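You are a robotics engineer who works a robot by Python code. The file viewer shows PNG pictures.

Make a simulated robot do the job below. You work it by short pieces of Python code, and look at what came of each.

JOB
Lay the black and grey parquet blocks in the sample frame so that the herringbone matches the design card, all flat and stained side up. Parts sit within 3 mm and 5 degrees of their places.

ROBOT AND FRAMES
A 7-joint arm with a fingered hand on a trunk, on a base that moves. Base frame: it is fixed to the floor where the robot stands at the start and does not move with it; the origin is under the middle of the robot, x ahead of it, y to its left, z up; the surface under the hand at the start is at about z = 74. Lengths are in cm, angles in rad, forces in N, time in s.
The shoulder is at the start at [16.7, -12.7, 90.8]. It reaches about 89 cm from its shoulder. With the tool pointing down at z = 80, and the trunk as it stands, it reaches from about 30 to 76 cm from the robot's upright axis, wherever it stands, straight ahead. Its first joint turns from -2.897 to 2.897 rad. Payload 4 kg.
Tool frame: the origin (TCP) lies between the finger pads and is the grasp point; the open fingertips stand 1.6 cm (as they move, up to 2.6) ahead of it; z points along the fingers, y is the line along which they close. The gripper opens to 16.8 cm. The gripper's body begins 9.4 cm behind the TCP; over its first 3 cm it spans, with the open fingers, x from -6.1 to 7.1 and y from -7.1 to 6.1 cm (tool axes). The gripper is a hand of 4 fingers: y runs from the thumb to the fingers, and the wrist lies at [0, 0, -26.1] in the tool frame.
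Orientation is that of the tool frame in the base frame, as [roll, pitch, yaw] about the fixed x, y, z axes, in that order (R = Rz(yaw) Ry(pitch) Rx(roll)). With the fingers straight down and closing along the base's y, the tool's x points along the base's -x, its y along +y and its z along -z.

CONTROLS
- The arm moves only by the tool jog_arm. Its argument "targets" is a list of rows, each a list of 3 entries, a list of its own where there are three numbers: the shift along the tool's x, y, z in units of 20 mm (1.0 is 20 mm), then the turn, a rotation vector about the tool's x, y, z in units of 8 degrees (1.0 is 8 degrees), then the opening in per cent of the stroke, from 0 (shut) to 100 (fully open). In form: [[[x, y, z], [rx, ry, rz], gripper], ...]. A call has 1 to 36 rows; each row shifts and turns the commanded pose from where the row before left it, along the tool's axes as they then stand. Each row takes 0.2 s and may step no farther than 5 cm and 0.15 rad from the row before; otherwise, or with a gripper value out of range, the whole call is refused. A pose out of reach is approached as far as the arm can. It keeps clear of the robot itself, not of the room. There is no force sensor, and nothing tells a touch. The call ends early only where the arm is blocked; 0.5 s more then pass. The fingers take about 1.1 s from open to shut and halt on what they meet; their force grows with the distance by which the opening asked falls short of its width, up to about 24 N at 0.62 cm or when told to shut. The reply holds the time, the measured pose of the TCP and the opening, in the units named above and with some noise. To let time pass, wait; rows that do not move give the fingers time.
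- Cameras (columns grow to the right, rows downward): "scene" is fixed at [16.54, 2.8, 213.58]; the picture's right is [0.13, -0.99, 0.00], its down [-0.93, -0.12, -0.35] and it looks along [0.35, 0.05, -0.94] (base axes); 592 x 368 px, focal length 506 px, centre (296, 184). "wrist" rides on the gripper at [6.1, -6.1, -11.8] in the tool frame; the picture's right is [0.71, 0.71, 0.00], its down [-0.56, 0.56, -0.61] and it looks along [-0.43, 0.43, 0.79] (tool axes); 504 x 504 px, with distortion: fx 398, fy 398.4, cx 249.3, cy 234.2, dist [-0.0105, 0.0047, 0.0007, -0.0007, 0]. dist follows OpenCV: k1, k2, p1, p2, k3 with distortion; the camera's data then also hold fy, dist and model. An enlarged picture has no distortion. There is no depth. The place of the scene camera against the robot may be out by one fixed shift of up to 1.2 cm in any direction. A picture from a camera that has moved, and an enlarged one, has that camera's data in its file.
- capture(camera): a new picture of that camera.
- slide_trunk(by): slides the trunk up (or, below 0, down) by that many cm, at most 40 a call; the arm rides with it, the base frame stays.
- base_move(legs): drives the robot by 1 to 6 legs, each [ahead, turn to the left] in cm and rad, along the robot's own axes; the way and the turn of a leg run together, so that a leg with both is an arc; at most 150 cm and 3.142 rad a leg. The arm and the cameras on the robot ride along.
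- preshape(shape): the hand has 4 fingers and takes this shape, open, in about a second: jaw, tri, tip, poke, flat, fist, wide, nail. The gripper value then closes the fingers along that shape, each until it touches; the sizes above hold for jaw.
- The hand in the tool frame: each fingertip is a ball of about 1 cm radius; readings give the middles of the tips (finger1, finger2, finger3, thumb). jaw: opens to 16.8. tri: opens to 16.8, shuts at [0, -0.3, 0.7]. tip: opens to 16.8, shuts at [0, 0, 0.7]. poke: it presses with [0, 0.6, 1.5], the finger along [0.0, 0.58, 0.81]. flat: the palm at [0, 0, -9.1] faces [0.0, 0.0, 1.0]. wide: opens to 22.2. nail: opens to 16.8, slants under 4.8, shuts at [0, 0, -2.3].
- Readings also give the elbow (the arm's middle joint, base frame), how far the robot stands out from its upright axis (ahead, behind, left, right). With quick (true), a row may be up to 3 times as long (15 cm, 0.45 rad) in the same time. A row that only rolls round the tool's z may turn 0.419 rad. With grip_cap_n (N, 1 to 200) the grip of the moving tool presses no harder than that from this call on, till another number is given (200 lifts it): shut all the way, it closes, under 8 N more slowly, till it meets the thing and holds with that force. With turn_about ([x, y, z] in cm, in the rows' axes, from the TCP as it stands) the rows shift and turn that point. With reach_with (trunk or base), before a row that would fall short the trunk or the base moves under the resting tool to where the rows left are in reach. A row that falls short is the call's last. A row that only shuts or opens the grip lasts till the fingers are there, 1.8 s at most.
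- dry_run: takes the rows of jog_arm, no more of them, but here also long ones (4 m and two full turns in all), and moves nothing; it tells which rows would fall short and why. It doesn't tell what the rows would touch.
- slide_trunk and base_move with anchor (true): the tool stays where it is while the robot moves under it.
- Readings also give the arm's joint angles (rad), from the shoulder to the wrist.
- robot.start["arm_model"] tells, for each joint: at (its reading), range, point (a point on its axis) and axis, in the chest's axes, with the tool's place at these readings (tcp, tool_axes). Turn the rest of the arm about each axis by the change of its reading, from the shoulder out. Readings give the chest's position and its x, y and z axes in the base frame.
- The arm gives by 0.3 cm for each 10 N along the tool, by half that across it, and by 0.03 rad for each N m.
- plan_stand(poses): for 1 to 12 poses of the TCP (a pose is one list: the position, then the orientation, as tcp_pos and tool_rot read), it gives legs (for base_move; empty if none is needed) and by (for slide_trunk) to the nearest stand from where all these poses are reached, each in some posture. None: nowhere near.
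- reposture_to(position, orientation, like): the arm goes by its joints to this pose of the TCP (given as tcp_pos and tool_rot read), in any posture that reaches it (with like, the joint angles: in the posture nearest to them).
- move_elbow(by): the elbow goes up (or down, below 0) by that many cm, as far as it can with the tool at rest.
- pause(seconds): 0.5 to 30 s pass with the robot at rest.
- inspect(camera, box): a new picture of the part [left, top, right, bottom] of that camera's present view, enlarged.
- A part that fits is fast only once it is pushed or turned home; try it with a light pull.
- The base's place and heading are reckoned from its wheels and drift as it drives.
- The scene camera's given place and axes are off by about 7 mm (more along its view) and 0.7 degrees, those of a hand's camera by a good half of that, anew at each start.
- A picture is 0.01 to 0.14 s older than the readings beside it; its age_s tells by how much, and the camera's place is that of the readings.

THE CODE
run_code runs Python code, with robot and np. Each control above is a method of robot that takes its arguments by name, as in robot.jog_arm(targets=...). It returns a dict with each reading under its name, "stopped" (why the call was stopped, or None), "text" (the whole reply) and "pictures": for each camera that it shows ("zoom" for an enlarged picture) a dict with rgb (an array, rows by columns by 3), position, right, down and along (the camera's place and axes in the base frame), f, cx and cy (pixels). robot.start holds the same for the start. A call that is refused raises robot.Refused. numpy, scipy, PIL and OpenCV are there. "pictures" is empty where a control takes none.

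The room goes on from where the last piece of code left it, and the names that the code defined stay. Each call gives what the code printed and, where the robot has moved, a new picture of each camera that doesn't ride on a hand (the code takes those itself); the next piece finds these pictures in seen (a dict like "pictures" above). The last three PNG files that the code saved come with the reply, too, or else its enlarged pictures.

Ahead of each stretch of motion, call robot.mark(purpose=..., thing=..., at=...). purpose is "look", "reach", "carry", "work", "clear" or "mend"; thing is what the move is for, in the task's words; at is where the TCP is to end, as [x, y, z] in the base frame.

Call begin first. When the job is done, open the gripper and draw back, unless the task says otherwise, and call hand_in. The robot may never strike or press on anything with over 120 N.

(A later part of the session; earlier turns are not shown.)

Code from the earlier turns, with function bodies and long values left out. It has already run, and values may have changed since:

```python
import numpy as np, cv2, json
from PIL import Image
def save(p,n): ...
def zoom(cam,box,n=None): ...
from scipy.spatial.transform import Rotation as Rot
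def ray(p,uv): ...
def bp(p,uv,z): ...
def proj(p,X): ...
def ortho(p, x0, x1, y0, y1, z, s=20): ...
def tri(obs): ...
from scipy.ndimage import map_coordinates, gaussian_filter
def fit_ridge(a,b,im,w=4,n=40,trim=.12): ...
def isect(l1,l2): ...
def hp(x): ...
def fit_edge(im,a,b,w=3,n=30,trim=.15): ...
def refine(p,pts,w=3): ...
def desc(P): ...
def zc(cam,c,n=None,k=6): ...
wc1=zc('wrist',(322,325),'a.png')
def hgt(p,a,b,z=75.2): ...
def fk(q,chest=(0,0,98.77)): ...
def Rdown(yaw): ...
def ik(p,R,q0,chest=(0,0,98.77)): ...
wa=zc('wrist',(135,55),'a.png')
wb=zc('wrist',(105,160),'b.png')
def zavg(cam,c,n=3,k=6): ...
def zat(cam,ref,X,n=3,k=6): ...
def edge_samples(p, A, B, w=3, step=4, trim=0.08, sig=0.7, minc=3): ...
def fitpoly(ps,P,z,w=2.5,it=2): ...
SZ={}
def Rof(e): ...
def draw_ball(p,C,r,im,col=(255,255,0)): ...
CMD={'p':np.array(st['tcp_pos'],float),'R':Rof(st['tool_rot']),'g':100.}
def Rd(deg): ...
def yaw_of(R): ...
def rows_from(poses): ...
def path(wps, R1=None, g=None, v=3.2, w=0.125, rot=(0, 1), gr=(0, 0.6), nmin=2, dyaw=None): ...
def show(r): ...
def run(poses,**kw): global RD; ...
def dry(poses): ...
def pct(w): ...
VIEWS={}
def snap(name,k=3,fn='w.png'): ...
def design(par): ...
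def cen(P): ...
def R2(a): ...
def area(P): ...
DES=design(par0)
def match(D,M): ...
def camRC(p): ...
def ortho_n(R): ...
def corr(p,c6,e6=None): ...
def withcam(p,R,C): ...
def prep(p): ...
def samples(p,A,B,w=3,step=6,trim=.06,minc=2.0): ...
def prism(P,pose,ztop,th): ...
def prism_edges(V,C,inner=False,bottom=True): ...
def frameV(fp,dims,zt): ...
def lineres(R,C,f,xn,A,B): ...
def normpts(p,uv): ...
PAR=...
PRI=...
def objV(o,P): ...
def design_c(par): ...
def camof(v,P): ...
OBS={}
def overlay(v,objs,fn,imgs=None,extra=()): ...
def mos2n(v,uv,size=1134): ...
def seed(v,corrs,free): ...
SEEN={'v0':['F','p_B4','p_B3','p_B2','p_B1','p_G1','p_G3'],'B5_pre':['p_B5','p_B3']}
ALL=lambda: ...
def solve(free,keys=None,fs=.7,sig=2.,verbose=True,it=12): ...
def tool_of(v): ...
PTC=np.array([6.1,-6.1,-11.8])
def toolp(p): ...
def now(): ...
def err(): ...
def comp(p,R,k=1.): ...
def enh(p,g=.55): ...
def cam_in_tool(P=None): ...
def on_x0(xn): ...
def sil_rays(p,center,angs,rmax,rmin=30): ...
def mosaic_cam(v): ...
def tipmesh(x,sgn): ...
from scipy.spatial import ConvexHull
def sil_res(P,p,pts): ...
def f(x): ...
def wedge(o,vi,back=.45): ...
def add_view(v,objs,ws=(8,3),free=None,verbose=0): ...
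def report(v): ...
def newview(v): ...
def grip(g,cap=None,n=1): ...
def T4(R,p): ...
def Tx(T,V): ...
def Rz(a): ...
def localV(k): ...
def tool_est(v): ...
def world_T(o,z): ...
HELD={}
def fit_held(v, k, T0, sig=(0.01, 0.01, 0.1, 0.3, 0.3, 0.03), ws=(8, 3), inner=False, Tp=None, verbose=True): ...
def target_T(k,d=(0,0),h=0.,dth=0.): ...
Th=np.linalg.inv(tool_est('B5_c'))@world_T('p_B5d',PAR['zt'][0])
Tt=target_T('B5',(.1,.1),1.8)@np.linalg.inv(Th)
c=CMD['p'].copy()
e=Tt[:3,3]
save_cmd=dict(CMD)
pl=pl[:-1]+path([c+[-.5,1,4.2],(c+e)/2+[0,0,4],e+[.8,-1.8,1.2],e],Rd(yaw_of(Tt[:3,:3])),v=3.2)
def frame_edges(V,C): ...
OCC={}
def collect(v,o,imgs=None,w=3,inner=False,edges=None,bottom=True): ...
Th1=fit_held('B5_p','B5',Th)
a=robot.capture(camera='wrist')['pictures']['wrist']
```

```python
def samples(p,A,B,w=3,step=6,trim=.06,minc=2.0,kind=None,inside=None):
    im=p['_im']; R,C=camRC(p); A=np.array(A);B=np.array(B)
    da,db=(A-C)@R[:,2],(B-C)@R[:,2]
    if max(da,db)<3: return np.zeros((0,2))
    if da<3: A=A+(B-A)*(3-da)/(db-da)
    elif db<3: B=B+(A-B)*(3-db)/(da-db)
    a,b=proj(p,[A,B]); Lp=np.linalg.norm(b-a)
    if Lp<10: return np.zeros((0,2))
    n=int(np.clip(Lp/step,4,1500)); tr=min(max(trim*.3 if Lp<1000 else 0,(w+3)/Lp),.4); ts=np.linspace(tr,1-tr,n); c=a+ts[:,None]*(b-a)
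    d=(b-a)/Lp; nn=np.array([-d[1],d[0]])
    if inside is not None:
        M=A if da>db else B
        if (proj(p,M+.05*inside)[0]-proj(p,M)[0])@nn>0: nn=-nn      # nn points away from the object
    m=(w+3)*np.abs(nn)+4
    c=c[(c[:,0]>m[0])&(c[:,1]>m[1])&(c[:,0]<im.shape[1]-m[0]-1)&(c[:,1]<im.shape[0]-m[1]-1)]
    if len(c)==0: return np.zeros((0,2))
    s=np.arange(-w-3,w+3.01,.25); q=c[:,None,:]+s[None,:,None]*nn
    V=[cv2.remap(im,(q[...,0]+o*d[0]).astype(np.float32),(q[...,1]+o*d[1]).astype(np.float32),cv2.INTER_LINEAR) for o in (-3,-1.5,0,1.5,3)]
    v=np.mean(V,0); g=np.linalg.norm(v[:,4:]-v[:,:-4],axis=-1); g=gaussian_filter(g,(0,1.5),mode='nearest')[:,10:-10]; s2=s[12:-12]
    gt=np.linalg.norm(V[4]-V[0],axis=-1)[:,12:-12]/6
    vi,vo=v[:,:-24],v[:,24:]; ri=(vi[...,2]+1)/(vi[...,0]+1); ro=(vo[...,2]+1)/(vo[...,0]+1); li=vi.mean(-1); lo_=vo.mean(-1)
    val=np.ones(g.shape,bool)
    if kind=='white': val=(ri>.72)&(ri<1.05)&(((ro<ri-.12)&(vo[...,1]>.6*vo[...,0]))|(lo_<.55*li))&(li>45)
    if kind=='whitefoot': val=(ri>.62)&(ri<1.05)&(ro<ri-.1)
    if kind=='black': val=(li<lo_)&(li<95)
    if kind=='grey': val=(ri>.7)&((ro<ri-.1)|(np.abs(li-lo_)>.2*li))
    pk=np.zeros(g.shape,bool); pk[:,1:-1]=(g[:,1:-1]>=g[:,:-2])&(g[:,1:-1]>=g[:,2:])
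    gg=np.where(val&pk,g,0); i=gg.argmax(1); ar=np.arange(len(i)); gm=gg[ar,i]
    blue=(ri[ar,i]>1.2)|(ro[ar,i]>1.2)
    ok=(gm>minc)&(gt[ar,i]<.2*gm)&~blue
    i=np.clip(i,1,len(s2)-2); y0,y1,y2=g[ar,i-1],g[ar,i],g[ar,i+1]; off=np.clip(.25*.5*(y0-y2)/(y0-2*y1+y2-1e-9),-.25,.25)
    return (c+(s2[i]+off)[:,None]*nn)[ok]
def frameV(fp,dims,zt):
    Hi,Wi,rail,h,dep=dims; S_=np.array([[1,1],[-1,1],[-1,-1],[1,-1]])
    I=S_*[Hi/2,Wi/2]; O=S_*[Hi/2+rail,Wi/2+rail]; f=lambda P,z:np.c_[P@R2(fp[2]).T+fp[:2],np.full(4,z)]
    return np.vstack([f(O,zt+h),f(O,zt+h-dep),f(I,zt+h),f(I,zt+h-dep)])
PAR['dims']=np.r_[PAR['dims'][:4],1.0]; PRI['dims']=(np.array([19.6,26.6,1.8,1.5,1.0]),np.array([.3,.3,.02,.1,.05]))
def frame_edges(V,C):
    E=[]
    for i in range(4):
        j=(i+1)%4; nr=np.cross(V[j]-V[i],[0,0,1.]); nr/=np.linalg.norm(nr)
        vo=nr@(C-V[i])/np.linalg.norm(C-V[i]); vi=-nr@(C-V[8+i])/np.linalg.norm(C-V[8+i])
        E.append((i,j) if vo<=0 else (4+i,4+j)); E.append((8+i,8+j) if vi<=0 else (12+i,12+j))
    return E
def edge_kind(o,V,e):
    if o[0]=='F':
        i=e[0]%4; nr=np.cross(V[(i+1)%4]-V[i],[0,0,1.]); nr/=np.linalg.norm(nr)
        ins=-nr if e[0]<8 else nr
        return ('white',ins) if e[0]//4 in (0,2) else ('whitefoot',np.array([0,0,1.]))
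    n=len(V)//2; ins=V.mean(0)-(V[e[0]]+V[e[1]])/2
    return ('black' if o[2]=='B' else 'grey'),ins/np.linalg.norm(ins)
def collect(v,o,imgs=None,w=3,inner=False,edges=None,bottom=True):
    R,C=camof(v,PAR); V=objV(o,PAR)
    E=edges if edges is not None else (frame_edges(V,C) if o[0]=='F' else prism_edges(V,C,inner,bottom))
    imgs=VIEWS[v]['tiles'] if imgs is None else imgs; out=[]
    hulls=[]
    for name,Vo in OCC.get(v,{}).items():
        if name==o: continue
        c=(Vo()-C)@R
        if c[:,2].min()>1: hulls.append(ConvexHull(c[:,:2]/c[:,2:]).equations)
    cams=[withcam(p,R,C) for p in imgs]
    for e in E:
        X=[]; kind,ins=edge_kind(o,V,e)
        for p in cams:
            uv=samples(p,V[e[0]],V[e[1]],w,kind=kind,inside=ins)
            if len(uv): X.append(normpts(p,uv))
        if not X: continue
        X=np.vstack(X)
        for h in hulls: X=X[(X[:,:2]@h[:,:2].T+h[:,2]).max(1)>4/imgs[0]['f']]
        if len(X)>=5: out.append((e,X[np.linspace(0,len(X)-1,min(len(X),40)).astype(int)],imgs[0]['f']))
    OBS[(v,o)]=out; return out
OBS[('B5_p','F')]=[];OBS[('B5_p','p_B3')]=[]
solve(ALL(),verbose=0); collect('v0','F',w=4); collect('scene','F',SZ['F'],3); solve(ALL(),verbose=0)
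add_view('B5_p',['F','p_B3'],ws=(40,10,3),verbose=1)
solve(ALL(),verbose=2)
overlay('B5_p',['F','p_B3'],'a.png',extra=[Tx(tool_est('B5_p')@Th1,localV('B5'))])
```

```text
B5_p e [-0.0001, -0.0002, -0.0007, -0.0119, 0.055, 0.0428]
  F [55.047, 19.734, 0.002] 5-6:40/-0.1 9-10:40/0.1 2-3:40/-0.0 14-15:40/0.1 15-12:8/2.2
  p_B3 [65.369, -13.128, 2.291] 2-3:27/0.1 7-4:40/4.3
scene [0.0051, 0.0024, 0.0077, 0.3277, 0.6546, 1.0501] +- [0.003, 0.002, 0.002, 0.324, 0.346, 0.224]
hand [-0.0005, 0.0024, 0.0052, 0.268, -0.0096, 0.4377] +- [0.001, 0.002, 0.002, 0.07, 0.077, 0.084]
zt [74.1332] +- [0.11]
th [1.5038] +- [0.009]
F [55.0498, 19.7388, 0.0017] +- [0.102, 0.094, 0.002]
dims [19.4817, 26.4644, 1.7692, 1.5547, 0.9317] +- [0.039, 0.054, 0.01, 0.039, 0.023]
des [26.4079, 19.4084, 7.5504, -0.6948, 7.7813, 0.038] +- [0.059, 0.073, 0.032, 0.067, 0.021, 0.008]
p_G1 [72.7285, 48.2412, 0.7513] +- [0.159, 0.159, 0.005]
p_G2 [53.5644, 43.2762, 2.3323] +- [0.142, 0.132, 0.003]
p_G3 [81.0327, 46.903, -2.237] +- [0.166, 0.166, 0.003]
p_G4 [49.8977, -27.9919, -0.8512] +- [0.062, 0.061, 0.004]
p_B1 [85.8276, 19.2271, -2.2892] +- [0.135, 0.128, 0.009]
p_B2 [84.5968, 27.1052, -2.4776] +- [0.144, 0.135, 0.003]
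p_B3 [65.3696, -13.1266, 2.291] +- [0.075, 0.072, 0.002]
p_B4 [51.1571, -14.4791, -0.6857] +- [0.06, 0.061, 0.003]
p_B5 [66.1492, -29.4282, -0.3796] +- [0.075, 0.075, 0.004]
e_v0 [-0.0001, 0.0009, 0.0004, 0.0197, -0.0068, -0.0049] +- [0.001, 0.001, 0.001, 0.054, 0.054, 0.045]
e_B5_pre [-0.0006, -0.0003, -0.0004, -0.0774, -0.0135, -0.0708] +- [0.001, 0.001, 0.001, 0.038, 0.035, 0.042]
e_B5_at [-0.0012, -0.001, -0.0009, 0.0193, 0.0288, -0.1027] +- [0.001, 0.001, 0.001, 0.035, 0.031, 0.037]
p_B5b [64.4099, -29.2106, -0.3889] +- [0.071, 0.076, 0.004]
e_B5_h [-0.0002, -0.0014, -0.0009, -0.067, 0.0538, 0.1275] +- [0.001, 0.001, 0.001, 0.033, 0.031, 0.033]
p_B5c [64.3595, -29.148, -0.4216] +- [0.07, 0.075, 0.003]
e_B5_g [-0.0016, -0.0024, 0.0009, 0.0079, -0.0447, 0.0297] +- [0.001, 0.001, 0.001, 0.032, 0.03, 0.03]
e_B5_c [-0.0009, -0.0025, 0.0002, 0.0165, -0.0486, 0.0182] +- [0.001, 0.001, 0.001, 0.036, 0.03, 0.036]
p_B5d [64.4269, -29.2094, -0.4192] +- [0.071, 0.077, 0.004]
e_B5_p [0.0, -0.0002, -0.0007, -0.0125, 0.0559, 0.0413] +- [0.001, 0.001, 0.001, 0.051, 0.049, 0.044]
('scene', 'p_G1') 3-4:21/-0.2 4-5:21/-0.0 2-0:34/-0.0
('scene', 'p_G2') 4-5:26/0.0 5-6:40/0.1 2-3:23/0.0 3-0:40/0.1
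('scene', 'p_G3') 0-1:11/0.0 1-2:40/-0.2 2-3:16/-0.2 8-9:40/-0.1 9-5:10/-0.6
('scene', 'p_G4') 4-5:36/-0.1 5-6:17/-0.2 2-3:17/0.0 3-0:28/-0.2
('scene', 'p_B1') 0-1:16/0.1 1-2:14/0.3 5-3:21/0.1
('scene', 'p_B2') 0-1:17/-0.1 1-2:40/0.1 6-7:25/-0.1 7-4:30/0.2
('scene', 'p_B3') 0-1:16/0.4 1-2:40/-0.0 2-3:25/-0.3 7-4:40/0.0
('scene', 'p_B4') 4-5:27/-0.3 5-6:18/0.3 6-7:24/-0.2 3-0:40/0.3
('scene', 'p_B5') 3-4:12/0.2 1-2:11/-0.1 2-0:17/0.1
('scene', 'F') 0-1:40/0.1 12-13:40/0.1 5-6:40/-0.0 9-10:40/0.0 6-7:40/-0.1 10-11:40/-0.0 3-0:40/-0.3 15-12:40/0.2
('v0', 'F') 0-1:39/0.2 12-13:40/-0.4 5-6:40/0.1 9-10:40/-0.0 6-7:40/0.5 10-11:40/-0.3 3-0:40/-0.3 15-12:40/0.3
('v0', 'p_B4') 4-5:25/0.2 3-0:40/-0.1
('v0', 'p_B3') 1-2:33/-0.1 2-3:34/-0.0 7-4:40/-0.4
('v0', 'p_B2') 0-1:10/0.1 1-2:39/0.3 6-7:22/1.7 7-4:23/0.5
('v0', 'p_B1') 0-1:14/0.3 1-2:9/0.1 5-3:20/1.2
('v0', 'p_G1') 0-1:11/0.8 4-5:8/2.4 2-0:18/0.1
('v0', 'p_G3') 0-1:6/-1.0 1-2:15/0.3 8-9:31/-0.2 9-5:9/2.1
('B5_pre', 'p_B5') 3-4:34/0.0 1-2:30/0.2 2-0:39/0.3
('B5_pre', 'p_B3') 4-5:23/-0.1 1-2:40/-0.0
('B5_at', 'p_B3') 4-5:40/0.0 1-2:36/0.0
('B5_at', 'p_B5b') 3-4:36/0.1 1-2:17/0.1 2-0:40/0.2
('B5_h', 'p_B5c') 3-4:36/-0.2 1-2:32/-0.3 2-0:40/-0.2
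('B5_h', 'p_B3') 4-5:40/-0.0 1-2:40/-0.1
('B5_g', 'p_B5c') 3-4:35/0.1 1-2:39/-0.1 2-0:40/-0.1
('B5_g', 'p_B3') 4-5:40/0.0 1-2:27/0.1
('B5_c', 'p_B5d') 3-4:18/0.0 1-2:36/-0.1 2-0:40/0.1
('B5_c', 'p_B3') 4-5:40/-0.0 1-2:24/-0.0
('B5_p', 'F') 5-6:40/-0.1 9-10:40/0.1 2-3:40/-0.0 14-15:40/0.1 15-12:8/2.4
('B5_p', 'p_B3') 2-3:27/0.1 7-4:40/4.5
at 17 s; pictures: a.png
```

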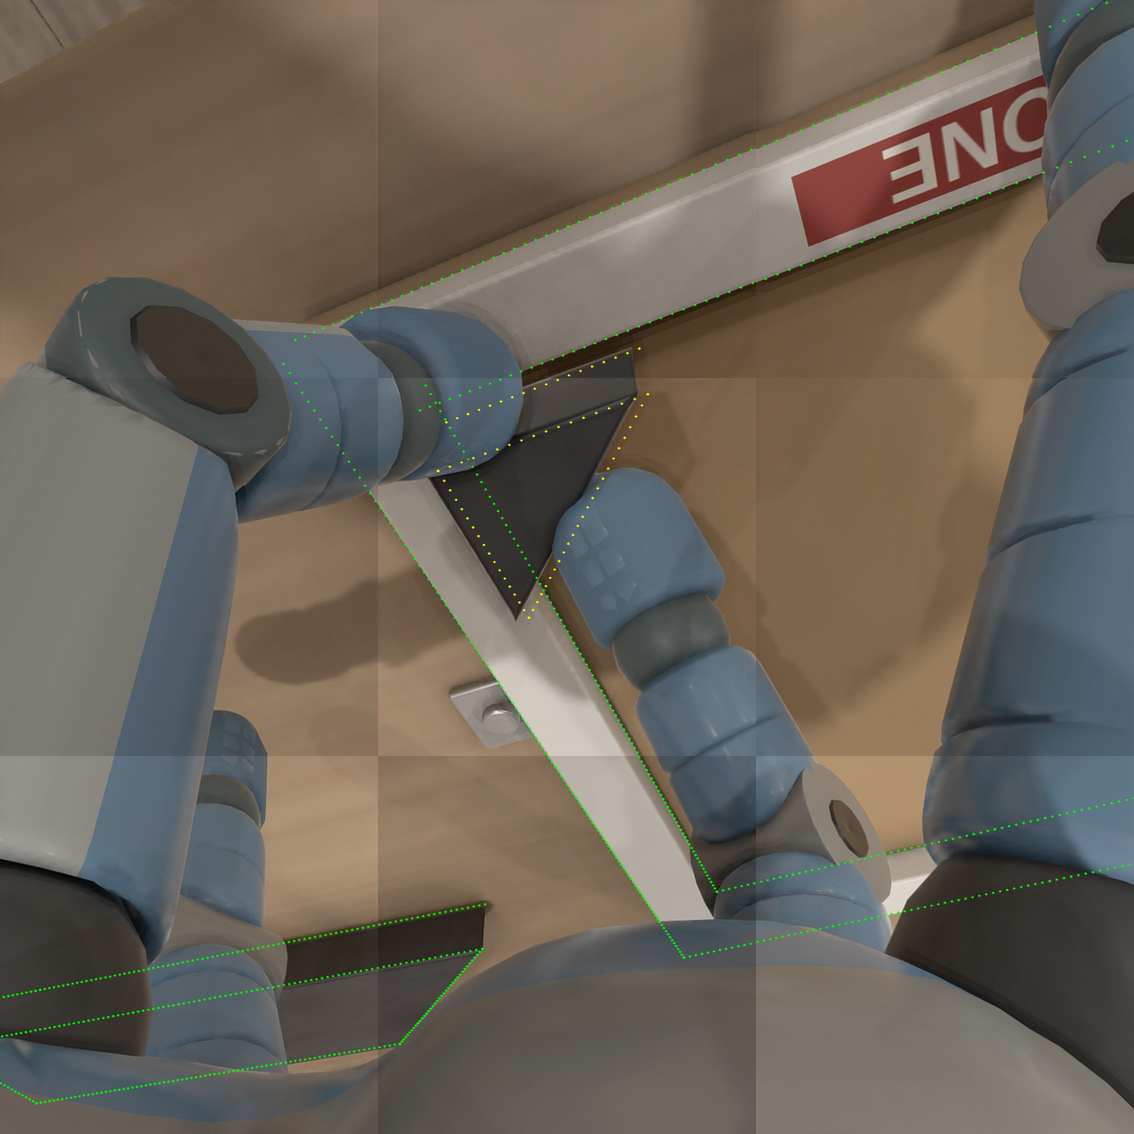

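```python
PAR['th']=np.array([1.5,.12]); PRI['th']=(np.array([1.5,.1]),np.array([.01,.1]))
def objV(o,P):
    if o[0]=='F': return frameV(P[o],P['dims'],P['zt'][0])
    z=P['zt'][0]+(P['dims'][3]-P['dims'][4] if o[0]=='q' else 0)
    return prism(design_c(P['des'])[o[2:4]],P[o],z+P['th'][0],P['th'][0]-P['th'][1])
def localV(k): return prism(design_c(PAR['des'])[k],np.zeros(3),PAR['th'][0],PAR['th'][0]-PAR['th'][1])
def zfloor(): return PAR['zt'][0]+PAR['dims'][3]-PAR['dims'][4]
def target_T(k,d=(0,0),h=0.,dth=0.):
    F=PAR['F']; c=R2(F[2])@(cen(design_c(PAR['des'])[k])+np.array(d))+F[:2]
    return T4(Rz(F[2]+dth),[c[0],c[1],zfloor()+h])
ALL=lambda:['scene','hand','zt','th','F','dims','des']+[k for k in PAR if k[:2] in('p_','e_','q_')]
def recollect():
    for v in SEEN:
        for o in SEEN[v]: collect(v,o,w=3)
    for k in DES: collect('scene','p_'+k,SZ[k],2.5)
    collect('scene','F',SZ['F'],2.5)
OCC['B5_p']={'held':lambda:Tx(tool_est('B5_p')@np.linalg.inv(tool_est('B5_c'))@world_T('p_B5d',PAR['zt'][0]),localV('B5'))}
solve(ALL(),verbose=0); recollect(); solve(ALL(),verbose=0); recollect(); solve(ALL(),verbose=2)
ims=[zavg('wrist',c,2,6) for c in [(255,165),(200,410)]]
Image.fromarray(np.hstack([enh(p,.5) for p in ims])).save('a.png')
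```

```text
scene [0.0058, 0.0008, 0.0086, 0.5873, 0.7599, 1.1354] +- [0.003, 0.002, 0.002, 0.326, 0.345, 0.225]
hand [-0.0004, 0.0022, 0.0055, 0.2698, -0.0065, 0.4397] +- [0.001, 0.002, 0.002, 0.069, 0.078, 0.084]
zt [74.1511] +- [0.11]
th [1.5018, -0.1218] +- [0.01, 0.026]
F [55.071, 19.7205, 0.001] +- [0.103, 0.094, 0.002]
dims [19.4761, 26.4599, 1.7677, 1.5477, 0.9395] +- [0.039, 0.055, 0.01, 0.038, 0.023]
des [26.4274, 19.465, 7.5664, -0.7424, 7.8008, 0.063] +- [0.061, 0.072, 0.033, 0.065, 0.021, 0.009]
p_G1 [72.7893, 48.2746, 0.7503] +- [0.161, 0.162, 0.005]
p_G2 [53.6319, 43.2679, 2.3322] +- [0.143, 0.134, 0.003]
p_G3 [81.0966, 46.8986, -2.2369] +- [0.168, 0.168, 0.004]
p_G4 [49.8894, -27.9743, -0.8518] +- [0.062, 0.062, 0.004]
p_B1 [85.8639, 19.2243, -2.2903] +- [0.137, 0.129, 0.009]
p_B2 [84.6421, 27.091, -2.4778] +- [0.146, 0.137, 0.003]
p_B3 [65.3756, -13.1221, 2.291] +- [0.077, 0.072, 0.002]
p_B4 [51.163, -14.4912, -0.6863] +- [0.061, 0.061, 0.003]
p_B5 [66.1335, -29.4418, -0.375] +- [0.075, 0.075, 0.004]
e_v0 [-0.0002, 0.0008, 0.0, 0.021, -0.0062, -0.0023] +- [0.001, 0.001, 0.001, 0.054, 0.054, 0.045]
e_B5_pre [-0.0005, -0.0, 0.0, -0.0889, 0.0076, -0.0463] +- [0.001, 0.001, 0.001, 0.038, 0.035, 0.043]
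e_B5_at [-0.0011, -0.0008, -0.0007, 0.0082, 0.0502, -0.0897] +- [0.001, 0.001, 0.001, 0.035, 0.031, 0.036]
p_B5b [64.4037, -29.2288, -0.3829] +- [0.072, 0.075, 0.004]
e_B5_h [-0.0002, -0.0014, -0.0009, -0.0523, 0.0309, 0.0902] +- [0.001, 0.001, 0.001, 0.033, 0.031, 0.032]
p_B5c [64.3761, -29.1807, -0.4207] +- [0.072, 0.074, 0.003]
e_B5_g [-0.0016, -0.0023, 0.001, 0.0095, -0.0529, 0.0206] +- [0.001, 0.001, 0.001, 0.032, 0.03, 0.029]
e_B5_c [-0.0009, -0.0025, 0.0002, 0.019, -0.0574, 0.0063] +- [0.001, 0.001, 0.001, 0.035, 0.031, 0.034]
p_B5d [64.4455, -29.2414, -0.4185] +- [0.072, 0.076, 0.003]
e_B5_p [0.0002, -0.0007, -0.001, -0.0094, 0.0549, 0.0599] +- [0.001, 0.001, 0.001, 0.051, 0.049, 0.044]
('scene', 'p_G1') 3-4:21/-0.3 4-5:20/0.3 2-0:34/-0.1
('scene', 'p_G2') 4-5:26/0.0 5-6:40/0.1 2-3:23/0.1 3-0:40/0.2
('scene', 'p_G3') 0-1:11/0.2 1-2:40/-0.4 2-3:15/-0.1 8-9:40/-0.3 9-5:10/-0.7
('scene', 'p_G4') 4-5:36/-0.0 5-6:18/-0.1 2-3:17/0.1 3-0:28/-0.1
('scene', 'p_B1') 0-1:15/0.1 1-2:14/0.4 5-3:21/0.2
('scene', 'p_B2') 0-1:17/-0.1 1-2:40/0.1 6-7:24/-0.4 7-4:30/0.3
('scene', 'p_B3') 0-1:15/0.8 1-2:40/-0.1 2-3:25/-0.4 7-4:40/-0.1
('scene', 'p_B4') 4-5:27/-0.2 5-6:18/0.4 6-7:22/0.2 3-0:40/0.3
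('scene', 'p_B5') 3-4:12/0.2 1-2:11/-0.2 2-0:16/0.5
('scene', 'F') 0-1:40/0.0 12-13:40/0.1 5-6:40/-0.0 9-10:40/0.1 6-7:40/-0.2 10-11:40/-0.0 3-0:40/-0.3 15-12:40/0.2
('v0', 'F') 0-1:40/0.1 12-13:40/-0.4 5-6:40/0.1 9-10:40/-0.1 6-7:40/0.4 10-11:40/-0.3 3-0:40/-0.2 15-12:40/0.4
('v0', 'p_B4') 4-5:36/0.1 3-0:40/0.0
('v0', 'p_B3') 1-2:32/0.1 2-3:34/-0.2 7-4:40/-1.6
('v0', 'p_B2') 0-1:9/-0.0 1-2:39/0.0 6-7:23/0.5 7-4:23/-0.2
('v0', 'p_B1') 0-1:14/0.3 1-2:9/-0.2 5-3:8/0.2
('v0', 'p_G1') 0-1:11/0.5 4-5:18/-1.1 2-0:17/-0.0
('v0', 'p_G3') 0-1:6/-0.7 1-2:15/-0.0 8-9:31/-1.1 9-5:10/1.0
('B5_pre', 'p_B5') 3-4:33/-0.1 1-2:28/-0.2 2-0:40/-0.2
('B5_pre', 'p_B3') 4-5:22/-0.1 1-2:40/0.0
('B5_at', 'p_B3') 4-5:40/0.0 1-2:40/0.0
('B5_at', 'p_B5b') 3-4:34/0.0 1-2:17/0.0 2-0:40/0.0
('B5_h', 'p_B5c') 3-4:36/-0.2 1-2:32/-0.1 2-0:40/-0.1
('B5_h', 'p_B3') 4-5:40/-0.0 1-2:40/-0.1
('B5_g', 'p_B5c') 3-4:32/0.0 1-2:38/-0.1 2-0:40/-0.1
('B5_g', 'p_B3') 4-5:40/0.0 1-2:40/0.1
('B5_c', 'p_B5d') 3-4:15/0.1 1-2:37/-0.0 2-0:39/0.0
('B5_c', 'p_B3') 4-5:40/-0.0 1-2:39/-0.0
('B5_p', 'F') 5-6:40/-0.1 9-10:40/0.1 2-3:40/0.0 14-15:40/0.1
('B5_p', 'p_B3') 2-3:27/0.3 7-4:40/0.3
at 17 s; pictures: a.png
```

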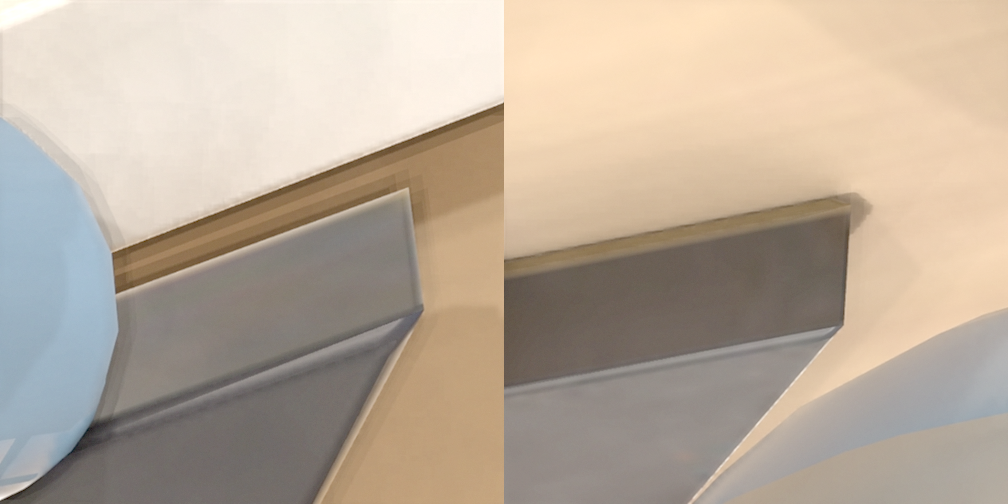

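```python
R,C=camof('B5_p',PAR)
Th=np.linalg.inv(tool_est('B5_c'))@world_T('p_B5d',PAR['zt'][0]); Vw=Tx(tool_est('B5_p')@Th,localV('B5'))
print(hgt(withcam(ims[0],R,C),(423,309),(409,187),Vw[0,2]))
for b in [(346,209),(349,194)]: print(hgt(withcam(ims[1],R,C),(339,327),b,PAR['zt'][0]+1.5))
R,C=camof('v0',PAR)
print(hgt(withcam(wb,R,C),(463,432),(477,393),PAR['zt'][0]+1.5),hgt(withcam(wa,R,C),(416,444),(430,416),PAR['zt'][0]+1.5))
print(hgt(withcam(wc1,R,C),(251,284),(246,254),PAR['zt'][0]+1.55))
def crop(p,c,h=30,g=.5): 
    a=enh(p,g); return cv2.resize(a[c[1]-h:c[1]+h,c[0]-h:c[0]+h],(420,420),interpolation=cv2.INTER_CUBIC)
Image.fromarray(np.vstack([np.hstack([crop(ims[0],(409,190)),crop(ims[0],(415,305)),crop(ims[1],(346,205))]),np.hstack([crop(ims[1],(335,327)),crop(wb,(468,412)),crop(wa,(420,430))])])).save('a.png')
```

```text
(array([45.325, 10.535, 77.898]), array([1.527]), array([-4.878,  0.76 ]))
(array([63.704, -1.067, 75.651]), array([1.492]), array([0.173, 0.01 ]))
(array([63.704, -1.067, 75.651]), array([1.692]), array([-1.908, -0.116]))
(array([63.559, -0.997, 75.651]), array([1.41]), array([1.344, 0.536])) (array([52.6  , -6.201, 75.651]), array([1.415]), array([0.345, 0.178]))
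(array([64.764, 33.037, 75.701]), array([0.95]), array([-0.55 ,  0.102]))
at 17 s; pictures: a.png
```

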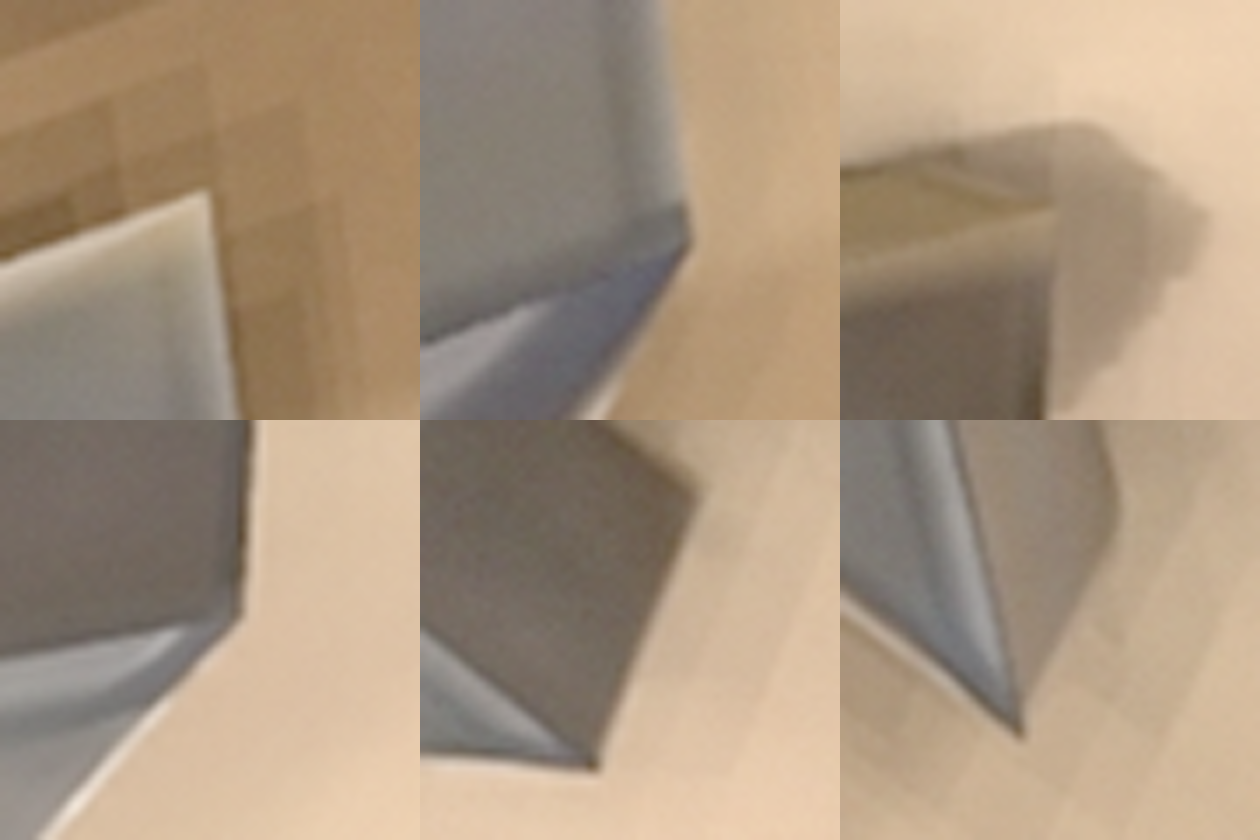

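```python
def localV(k): return prism(design_c(PAR['des'])[k],np.zeros(3),PAR['th'][0],PAR['th'][0])
def fit_held(v,k,T0,sig=(.01,.01,.1,.3,.3,.03),ws=(8,3),inner=False,Tp=None,verbose=True,skip=(),bottom=True):
    Rc,Cc=cam_in_tool(); L=localV(k); Tp=T0 if Tp is None else Tp
    D=np.linalg.inv(Tp)@T0; x=np.r_[Rot.from_matrix(D[:3,:3]).as_rotvec(),D[:3,3]]
    mk=lambda x:Tp@T4(Rot.from_rotvec(x[:3]).as_matrix(),x[3:])
    cams=[withcam(p,Rc,Cc) for p in VIEWS[v]['tiles']]
    for w in ws:
        V=Tx(mk(x),L); ob=[]
        for e in prism_edges(V,Cc,inner,bottom):
            if e in skip: continue
            kind,ins=edge_kind('h_'+k,V,e)
            X=[normpts(p,uv) for p in cams for uv in [samples(p,V[e[0]],V[e[1]],w,kind=kind,inside=ins)] if len(uv)]
            if X and sum(map(len,X))>=4:
                X=np.vstack(X); ob.append((e,X[np.linspace(0,len(X)-1,min(len(X),60)).astype(int)]))
        fs=max(.7,w/4)
        def rr(x):
            V=Tx(mk(x),L); return np.concatenate([lineres(Rc,Cc,1190,X,V[e[0]],V[e[1]]) for e,X in ob])
        for _ in range(12):
            r=rr(x); J=np.array([(rr(x+1e-5*np.eye(6)[j])-r)/1e-5 for j in range(6)]).T; wt=1/(1+(r/fs)**2)/4; Wp=np.diag(1/np.array(sig)**2)
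            A=J.T@(J*wt[:,None])+Wp; x=x-np.linalg.solve(A,J.T@(wt*r)+Wp@x)
    V=Tx(mk(x),L)
    if verbose: print('held',k,'d',x.round(4).tolist(),'sd',np.sqrt(np.diag(np.linalg.inv(A))).round(3).tolist(),' '.join('%d-%d:%d/%.1f'%(e[0],e[1],len(X),np.median(lineres(Rc,Cc,1190,X,V[e[0]],V[e[1]]))) for e,X in ob))
    return mk(x)
PLACED={}
def to_frame(X): return (np.asarray(X)[:,:2]-PAR['F'][:2])@R2(PAR['F'][2])
def polygap(A,B):
    best=-9
    for P,Q in ((A,B),(B,A)):
        e=np.roll(P,-1,0)-P; n=np.c_[e[:,1],-e[:,0]]; n/=np.linalg.norm(n,axis=1)[:,None]
        best=max(best,((Q[None]-P[:,None])*n[:,None]).sum(-1).min(1).max())
    return best
def gaps(k,P):
    Hi,Wi=PAR['dims'][:2]; g={'N':Hi/2-P[:,0].max(),'S':Hi/2+P[:,0].min(),'W':Wi/2-P[:,1].max(),'E':Wi/2+P[:,1].min()}
    for kk,o in PLACED.items():
        if kk!=k: V=objV(o,PAR); g[kk]=polygap(P,to_frame(V[:len(V)//2]))
    return {a:round(float(b),3) for a,b in g.items() if b<.7}
def status(k,Tw):
    L=localV(k); n=len(L)//2; V=Tx(Tw,L); D=np.linalg.inv(target_T(k))@Tw
    print(k,'offset',D[:3,3].round(3).tolist(),'rot',Rot.from_matrix(D[:3,:3]).as_rotvec().round(4).tolist(),'underside',(V[n:,2]-zfloor()).round(2).tolist(),'gaps',gaps(k,to_frame(V[n:])))
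def correction(v,Th,Tgoal,tilt=1.):
    Tt=tool_est(v); Tw=Tt@Th; rv=Rot.from_matrix(Tgoal[:3,:3]@Tw[:3,:3].T).as_rotvec(); rv[:2]*=tilt; dR=Rot.from_rotvec(rv).as_matrix()
    pn=Tgoal[:3,3]+dR@(Tt[:3,3]-Tw[:3,3]); return CMD['p']+pn-Tt[:3,3],dR@CMD['R']
Th=np.linalg.inv(tool_est('B5_c'))@world_T('p_B5d',PAR['zt'][0])
Th0=fit_held('B5_c','B5',Th); Th1=fit_held('B5_p','B5',Th)
status('B5',tool_est('B5_p')@Th1); status('B5',target_T('B5')); print('tool z above floor',tool_est('B5_p')[2,3]-zfloor())
p,R=correction('B5_p',Th1,target_T('B5',(.04,.04),1.25),tilt=.5); print(p-CMD['p'])
robot.mark(purpose='carry',thing='small black triangle block',at=p.tolist())
run(path([p],R,v=.4)); snap('B5_q',fn=None); newview('B5_q')
OCC['B5_q']={'held':lambda Th=Th1:Tx(tool_est('B5_q')@Th,localV('B5'))}
add_view('B5_q',['F'],ws=(12,3),verbose=1); Th2=fit_held('B5_q','B5',Th1,Tp=Th); status('B5',tool_est('B5_q')@Th2)
overlay('B5_q',['F'],'a.png',extra=[Tx(tool_est('B5_q')@Th2,localV('B5'))])
```

```text
held B5 d [-0.0023, 0.0049, 0.0001, -0.0166, 0.0019, 0.0115] sd [0.009, 0.007, 0.003, 0.027, 0.017, 0.029] 3-4:14/3.8 1-2:37/0.0 2-0:40/0.0
held B5 d [-0.0027, 0.0023, -0.001, 0.0409, -0.0427, 0.0107] sd [0.009, 0.007, 0.003, 0.027, 0.017, 0.029] 3-4:13/4.0 1-2:37/0.1 2-0:36/0.1
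B5 offset [-0.02, 0.296, 1.626] rot [0.0035, 0.0079, -0.0017] underside [1.64, 1.63, 1.6] gaps {'S': 0.047, 'E': 0.371}
B5 offset [0.0, 0.0, 0.0] rot [0.0, 0.0, -0.0] underside [0.0, 0.0, 0.0] gaps {'S': 0.069, 'E': 0.079}
tool z above floor 3.6860103603098366
[ 0.051 -0.253 -0.379]
t 17.6 tcp [46.23, 8.35, 78.04] rot [-3.14, 0.002, 1.966] open 1.59 stop None
  cmd [46.224  8.211 78.12 ] err [ 0.006  0.139 -0.08 ] rerr [-0.001  0.005 -0.003] q [1.459, -2.033, 0.707, 1.438, 0.005, 1.0, 0.178]
  tips [[9.8, -0.08, 0.43], [0.06, 1.56, 0.65], [-9.95, -0.05, 0.56], [-0.07, -1.8, 0.57]] chest [0.08, 0.02, 99.04] base [0.09, -0.39, 0.002]
B5_q e [-0.0013, -0.001, 0.0006, 0.0721, -0.0179, -0.104]
  F [55.05, 19.76, 0.002] 5-6:40/-0.0 9-10:40/0.1 2-3:40/-0.1 14-15:40/0.1 15-12:8/0.5
held B5 d [-0.0026, 0.0022, -0.0002, 0.056, -0.0183, 0.01] sd [0.009, 0.007, 0.003, 0.027, 0.017, 0.029] 3-4:12/4.0 1-2:37/0.0 2-0:37/0.1
B5 offset [0.035, 0.045, 1.29] rot [-0.0037, 0.0087, -0.0011] underside [1.29, 1.31, 1.27] gaps {'S': 0.103, 'E': 0.116}
at 18 s; pictures: scene, a.png
```

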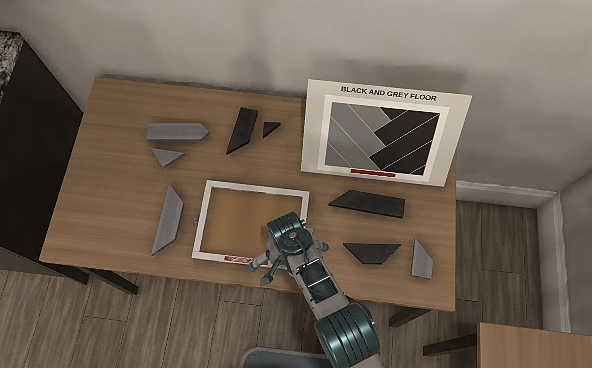

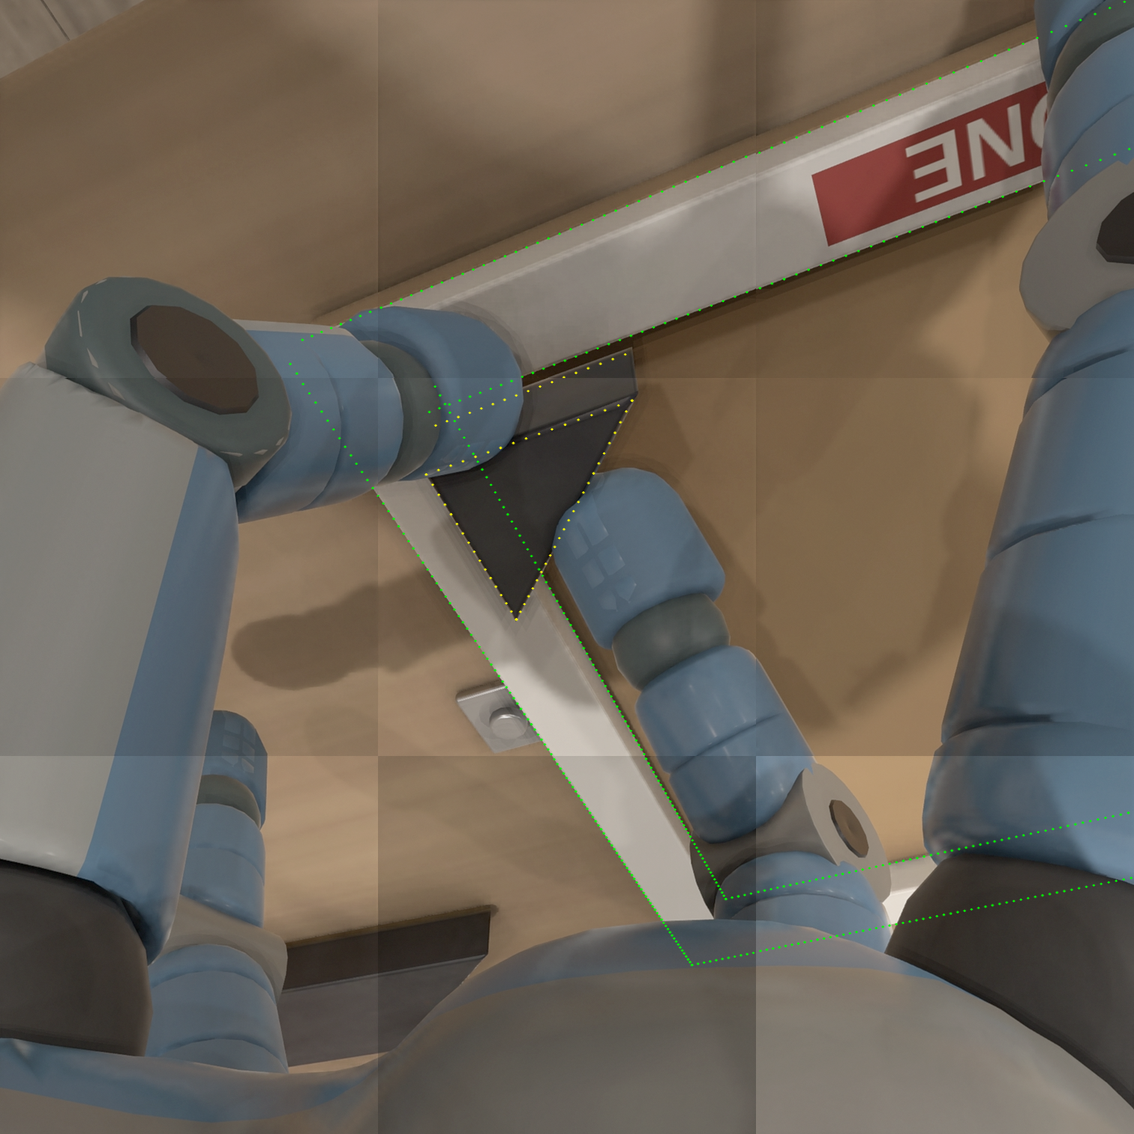

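```python
def prism_edges(V,C,inner=False,bottom=True):
    n=len(V)//2; E=[]; up=V[0]-V[n]; up=up/np.linalg.norm(up)
    for i in range(n):
        j=(i+1)%n; nr=np.cross(V[j]-V[i],up); nr/=np.linalg.norm(nr); d=C-V[i]; t=(nr@d)/(up@d)
        if t<=0: E.append((i,j))
        else:
            if bottom=='all' or (bottom and t<.8): E.append((n+i,n+j))
            if inner and t>.2: E.append((i,j))
    return E
PAR['th'][1]=0; PRI['th']=(np.array([1.5,0]),np.array([.005,.005]))
for _ in range(2): recollect(); solve(ALL(),verbose=0)
solve(ALL(),verbose=2)
Th=np.linalg.inv(tool_est('B5_c'))@world_T('p_B5d',PAR['zt'][0]); Th2=fit_held('B5_q','B5',Th,bottom='all'); status('B5',tool_est('B5_q')@Th2); status('B5',target_T('B5')); print(Th2)
```

```text
scene [0.0057, 0.0017, 0.0079, 0.3656, 0.7373, 0.9904] +- [0.002, 0.002, 0.001, 0.325, 0.336, 0.201]
hand [-0.0, 0.0022, 0.0044, 0.3281, -0.0023, 0.4475] +- [0.001, 0.002, 0.001, 0.067, 0.076, 0.083]
zt [74.2039] +- [0.106]
th [1.4998, 0.0002] +- [0.005, 0.005]
F [55.0541, 19.8132, 0.0021] +- [0.089, 0.084, 0.002]
dims [19.4992, 26.476, 1.7701, 1.484, 0.9222] +- [0.035, 0.049, 0.009, 0.036, 0.021]
des [26.4124, 19.4508, 7.5641, -0.7249, 7.7988, 0.0448] +- [0.056, 0.071, 0.032, 0.064, 0.02, 0.008]
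p_G1 [72.7195, 48.3164, 0.7511] +- [0.136, 0.142, 0.005]
p_G2 [53.5501, 43.3438, 2.3326] +- [0.121, 0.118, 0.003]
p_G3 [81.026, 46.9818, -2.2375] +- [0.143, 0.148, 0.003]
p_G4 [49.8735, -27.9185, -0.8519] +- [0.061, 0.06, 0.004]
p_B1 [85.8257, 19.2961, -2.2882] +- [0.121, 0.113, 0.01]
p_B2 [84.5955, 27.1735, -2.4769] +- [0.128, 0.119, 0.003]
p_B3 [65.3502, -13.0769, 2.2915] +- [0.072, 0.067, 0.002]
p_B4 [51.1341, -14.416, -0.6857] +- [0.059, 0.058, 0.003]
p_B5 [66.1232, -29.366, -0.3741] +- [0.071, 0.07, 0.004]
e_v0 [0.0006, 0.0002, -0.0001, 0.0152, -0.0053, 0.018] +- [0.001, 0.001, 0.001, 0.054, 0.054, 0.043]
e_B5_pre [-0.0005, 0.0001, -0.0001, -0.1035, 0.0134, -0.0268] +- [0.001, 0.001, 0.001, 0.037, 0.035, 0.042]
e_B5_at [-0.0012, -0.0007, -0.0007, -0.0032, 0.0578, -0.07] +- [0.001, 0.001, 0.001, 0.035, 0.031, 0.035]
p_B5b [64.3999, -29.1442, -0.3817] +- [0.069, 0.071, 0.004]
e_B5_h [-0.0001, -0.0014, -0.0012, -0.0449, 0.0304, 0.0791] +- [0.001, 0.001, 0.001, 0.033, 0.031, 0.032]
p_B5c [64.3719, -29.0802, -0.4196] +- [0.068, 0.07, 0.003]
e_B5_g [-0.0016, -0.0024, 0.0009, 0.014, -0.0541, 0.0183] +- [0.001, 0.001, 0.001, 0.032, 0.03, 0.029]
e_B5_c [-0.0008, -0.0026, 0.0001, 0.0294, -0.0595, -0.0044] +- [0.001, 0.001, 0.001, 0.035, 0.03, 0.034]
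p_B5d [64.4412, -29.1336, -0.4175] +- [0.069, 0.071, 0.003]
e_B5_p [0.0005, -0.0002, -0.0004, -0.0294, 0.0494, 0.032] +- [0.001, 0.001, 0.001, 0.038, 0.041, 0.038]
e_B5_q [-0.0011, -0.0013, 0.0008, 0.0596, -0.0065, -0.1099] +- [0.001, 0.001, 0.001, 0.038, 0.041, 0.038]
('scene', 'p_G1') 3-4:21/-0.2 4-5:20/0.1 2-0:34/0.1
('scene', 'p_G2') 4-5:25/-0.0 5-6:40/0.2 2-3:23/-0.0 3-0:40/0.2
('scene', 'p_G3') 0-1:12/0.1 1-2:40/-0.1 2-3:16/-0.2 8-9:40/-0.1 9-5:10/-0.6
('scene', 'p_G4') 4-5:36/-0.0 5-6:18/-0.1 2-3:17/0.1 3-0:28/-0.1
('scene', 'p_B1') 0-1:16/0.1 1-2:14/0.5 5-3:21/0.3
('scene', 'p_B2') 0-1:17/-0.0 1-2:40/0.2 6-7:25/-0.0 7-4:30/0.2
('scene', 'p_B3') 0-1:15/0.3 1-2:40/-0.0 2-3:25/0.2 7-4:40/0.1
('scene', 'p_B4') 4-5:27/-0.1 5-6:18/0.2 6-7:22/0.3 3-0:40/0.4
('scene', 'p_B5') 3-4:12/0.5 1-2:11/-0.0 2-0:17/0.5
('scene', 'F') 0-1:40/0.0 12-13:40/0.0 5-6:40/0.0 9-10:40/0.0 6-7:40/-0.0 10-11:40/0.0 3-0:40/-0.3 15-12:40/0.1
('v0', 'F') 0-1:40/0.2 12-13:40/-0.5 5-6:40/0.1 9-10:40/-0.1 6-7:40/0.8 10-11:40/-0.2 3-0:40/-0.1 15-12:40/0.2
('v0', 'p_B4') 4-5:36/0.1 3-0:40/0.0
('v0', 'p_B3') 1-2:32/-0.2 2-3:34/0.1 7-4:40/-0.3
('v0', 'p_B2') 0-1:10/-0.0 1-2:39/-0.1
('v0', 'p_B1') 0-1:14/0.2 1-2:9/-0.2
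('v0', 'p_G1') 0-1:11/0.4 2-0:17/-0.1
('v0', 'p_G3') 0-1:6/-0.7 1-2:15/0.1
('B5_pre', 'p_B5') 3-4:34/-0.2 1-2:29/-0.3 2-0:40/-0.2
('B5_pre', 'p_B3') 4-5:21/-0.1 1-2:40/0.0
('B5_at', 'p_B3') 4-5:40/0.0 1-2:40/0.0
('B5_at', 'p_B5b') 3-4:34/-0.0 1-2:18/-0.1 2-0:40/-0.1
('B5_h', 'p_B5c') 3-4:36/-0.3 1-2:33/-0.1 2-0:40/-0.2
('B5_h', 'p_B3') 4-5:40/-0.1 1-2:40/-0.1
('B5_g', 'p_B5c') 3-4:32/0.2 1-2:38/-0.0 2-0:40/0.0
('B5_g', 'p_B3') 4-5:40/0.1 1-2:40/0.1
('B5_c', 'p_B5d') 3-4:15/0.2 1-2:37/0.0 2-0:39/0.1
('B5_c', 'p_B3') 4-5:40/-0.0 1-2:39/-0.0
('B5_p', 'F') 5-6:40/-0.1 9-10:40/0.1 2-3:40/-0.1 14-15:40/0.0 15-12:8/0.5
('B5_p', 'p_B3') 1-2:22/0.2 2-3:27/-0.4
('B5_q', 'F') 5-6:40/0.0 9-10:40/0.0 2-3:40/-0.1 14-15:40/0.0 15-12:8/0.2
held B5 d [-0.0008, 0.0013, -0.0008, 0.0489, -0.043, 0.0056] sd [0.008, 0.006, 0.003, 0.018, 0.016, 0.025] 3-4:13/0.0 1-2:37/-0.0 2-0:35/0.1
B5 offset [-0.052, 0.069, 1.352] rot [-0.0019, 0.0074, -0.001] underside [1.36, 1.36, 1.34] gaps {'S': 0.016, 'E': 0.143}
B5 offset [0.0, 0.0, 0.0] rot [0.0, 0.0, -0.0] underside [0.0, 0.0, 0.0] gaps {'S': 0.069, 'E': 0.077}
[[-0.383  0.924 -0.002 -0.541]
 [ 0.924  0.383  0.004  0.146]
 [ 0.005 -0.    -1.     1.997]
 [ 0.     0.     0.     1.   ]]
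at 18 s; pictures: none, as the robot has not moved
```

```python
p,R=correction('B5_q',Th2,target_T('B5',(.04,.03),1.0),tilt=.5); print(p-CMD['p'])
robot.mark(purpose='carry',thing='small black triangle block',at=p.tolist())
run(path([p],R,v=.4)); snap('B5_r',fn=None); newview('B5_r')
OCC['B5_r']={'held':lambda Th=Th2:Tx(tool_est('B5_r')@Th,localV('B5'))}
add_view('B5_r',['F'],ws=(12,3),verbose=1); Th3=fit_held('B5_r','B5',Th2,Tp=Th,bottom=False,inner=False,sig=(.003,.003,.1,.05,.05,.02)); status('B5',tool_est('B5_r')@Th2)
overlay('B5_r',['F'],'a.png',extra=[Tx(tool_est('B5_r')@Th2,localV('B5'))])
```

```text
[ 0.084 -0.041 -0.353]
t 18.5 tcp [46.22, 8.34, 77.73] rot [3.134, 0.006, 1.966] open 1.59 stop None
  cmd [46.309  8.169 77.767] err [-0.089  0.171 -0.037] rerr [-0.002 -0.002 -0.004] q [1.461, -2.039, 0.71, 1.443, 0.012, 0.983, 0.173]
  tips [[9.8, -0.08, 0.43], [0.06, 1.56, 0.65], [-9.95, -0.05, 0.56], [-0.07, -1.8, 0.57]] chest [0.09, 0.03, 99.04] base [0.09, -0.39, 0.002]
B5_r e [-0.0014, -0.0004, -0.0008, -0.1298, -0.0915, -0.0496]
  F [55.077, 19.837, 0.002] 5-6:40/-0.1 9-10:40/0.1 2-3:40/-0.0 14-15:40/0.0 15-12:9/0.4
held B5 d [0.0001, 0.0001, -0.0019, 0.0488, -0.0392, 0.0095] sd [0.003, 0.003, 0.003, 0.018, 0.01, 0.019] 1-2:37/0.0 2-0:37/0.1
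B5 offset [0.089, 0.023, 0.999] rot [-0.0023, -0.0019, -0.0014] underside [0.99, 1.0, 1.01] gaps {'S': 0.157, 'E': 0.095}
at 18 s; pictures: scene, a.png
```

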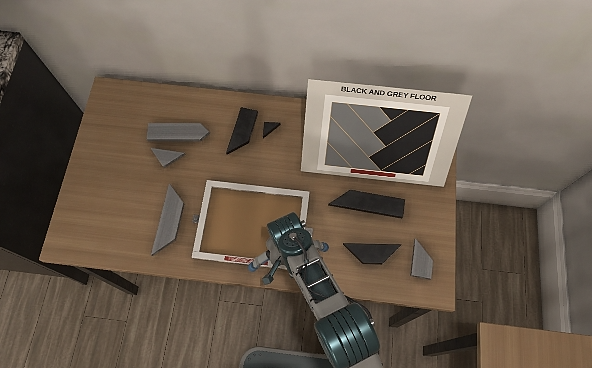

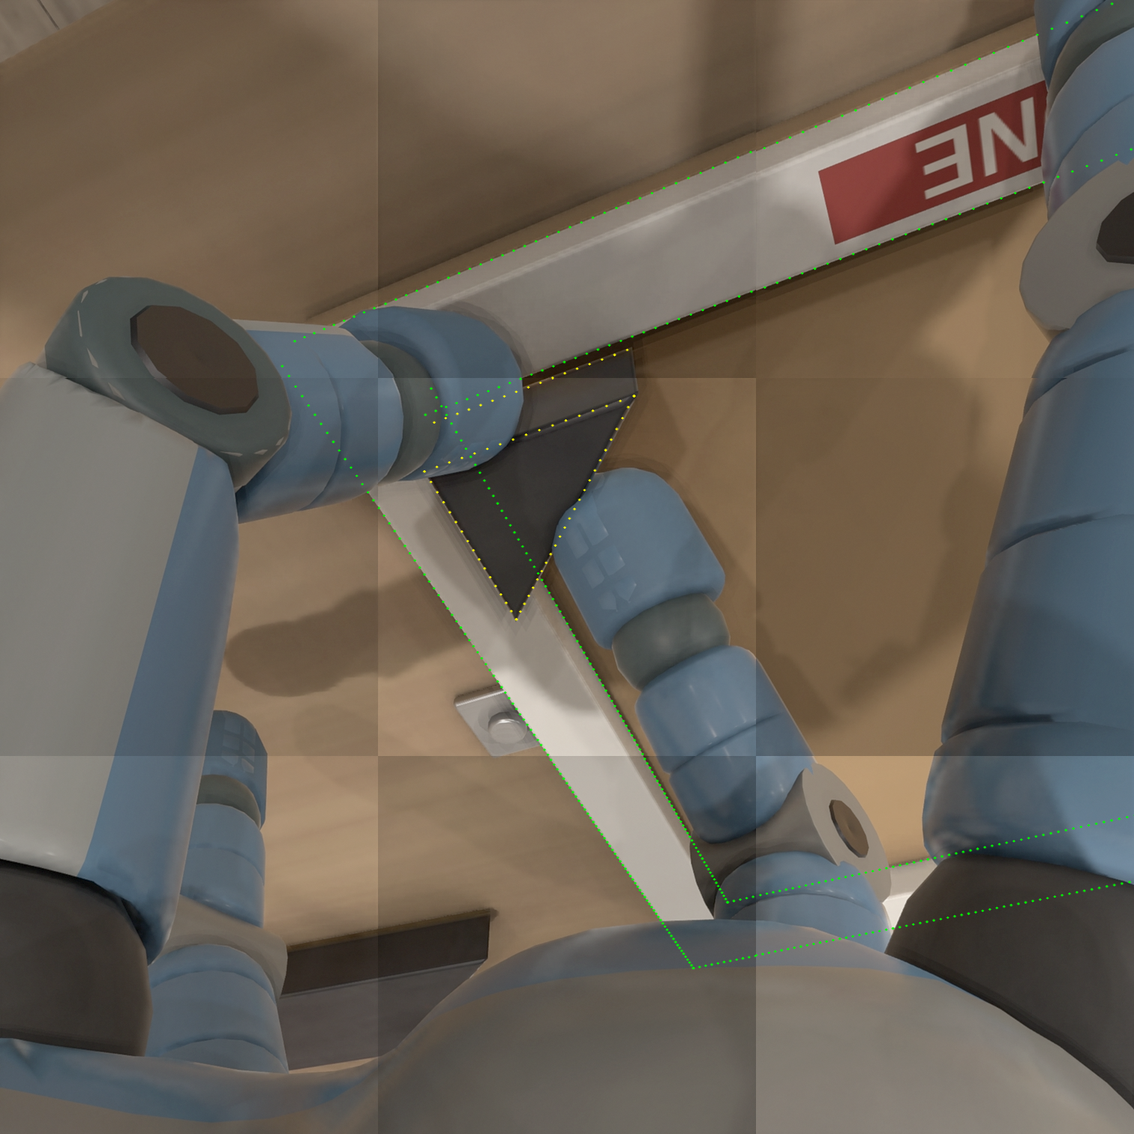

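```python
p=CMD['p']+[-.05,0,-.05]; R=CMD['R'].copy()
robot.mark(purpose='clear',thing='small black triangle block',at=p.tolist())
run([(p,R,0),(p,R,0),(p,R,pct(2.7))]); snap('B5_o',fn=None); newview('B5_o')
Tg=target_T('B5',(.04,.03)); PAR['q_B5']=np.array([Tg[0,3],Tg[1,3],PAR['F'][2]])
overlay('B5_o',['F','q_B5'],'a.png')
```

```text
t 20.2 tcp [46.36, 8.23, 77.63] rot [3.134, 0.006, 1.966] open 2.78 stop None
  cmd [46.259  8.169 77.717] err [ 0.101  0.061 -0.087] rerr [-0.002 -0.002 -0.004] q [1.503, -2.073, 0.737, 1.41, 0.012, 0.988, 0.166]
  tips [[12.09, -0.01, -0.95], [0.09, 2.3, 0.63], [-12.07, 0.02, -1.01], [-0.02, -2.28, 0.58]] chest [0.03, -0.06, 99.37] base [0.09, -0.39, 0.002]
at 20 s; pictures: scene, a.png
```

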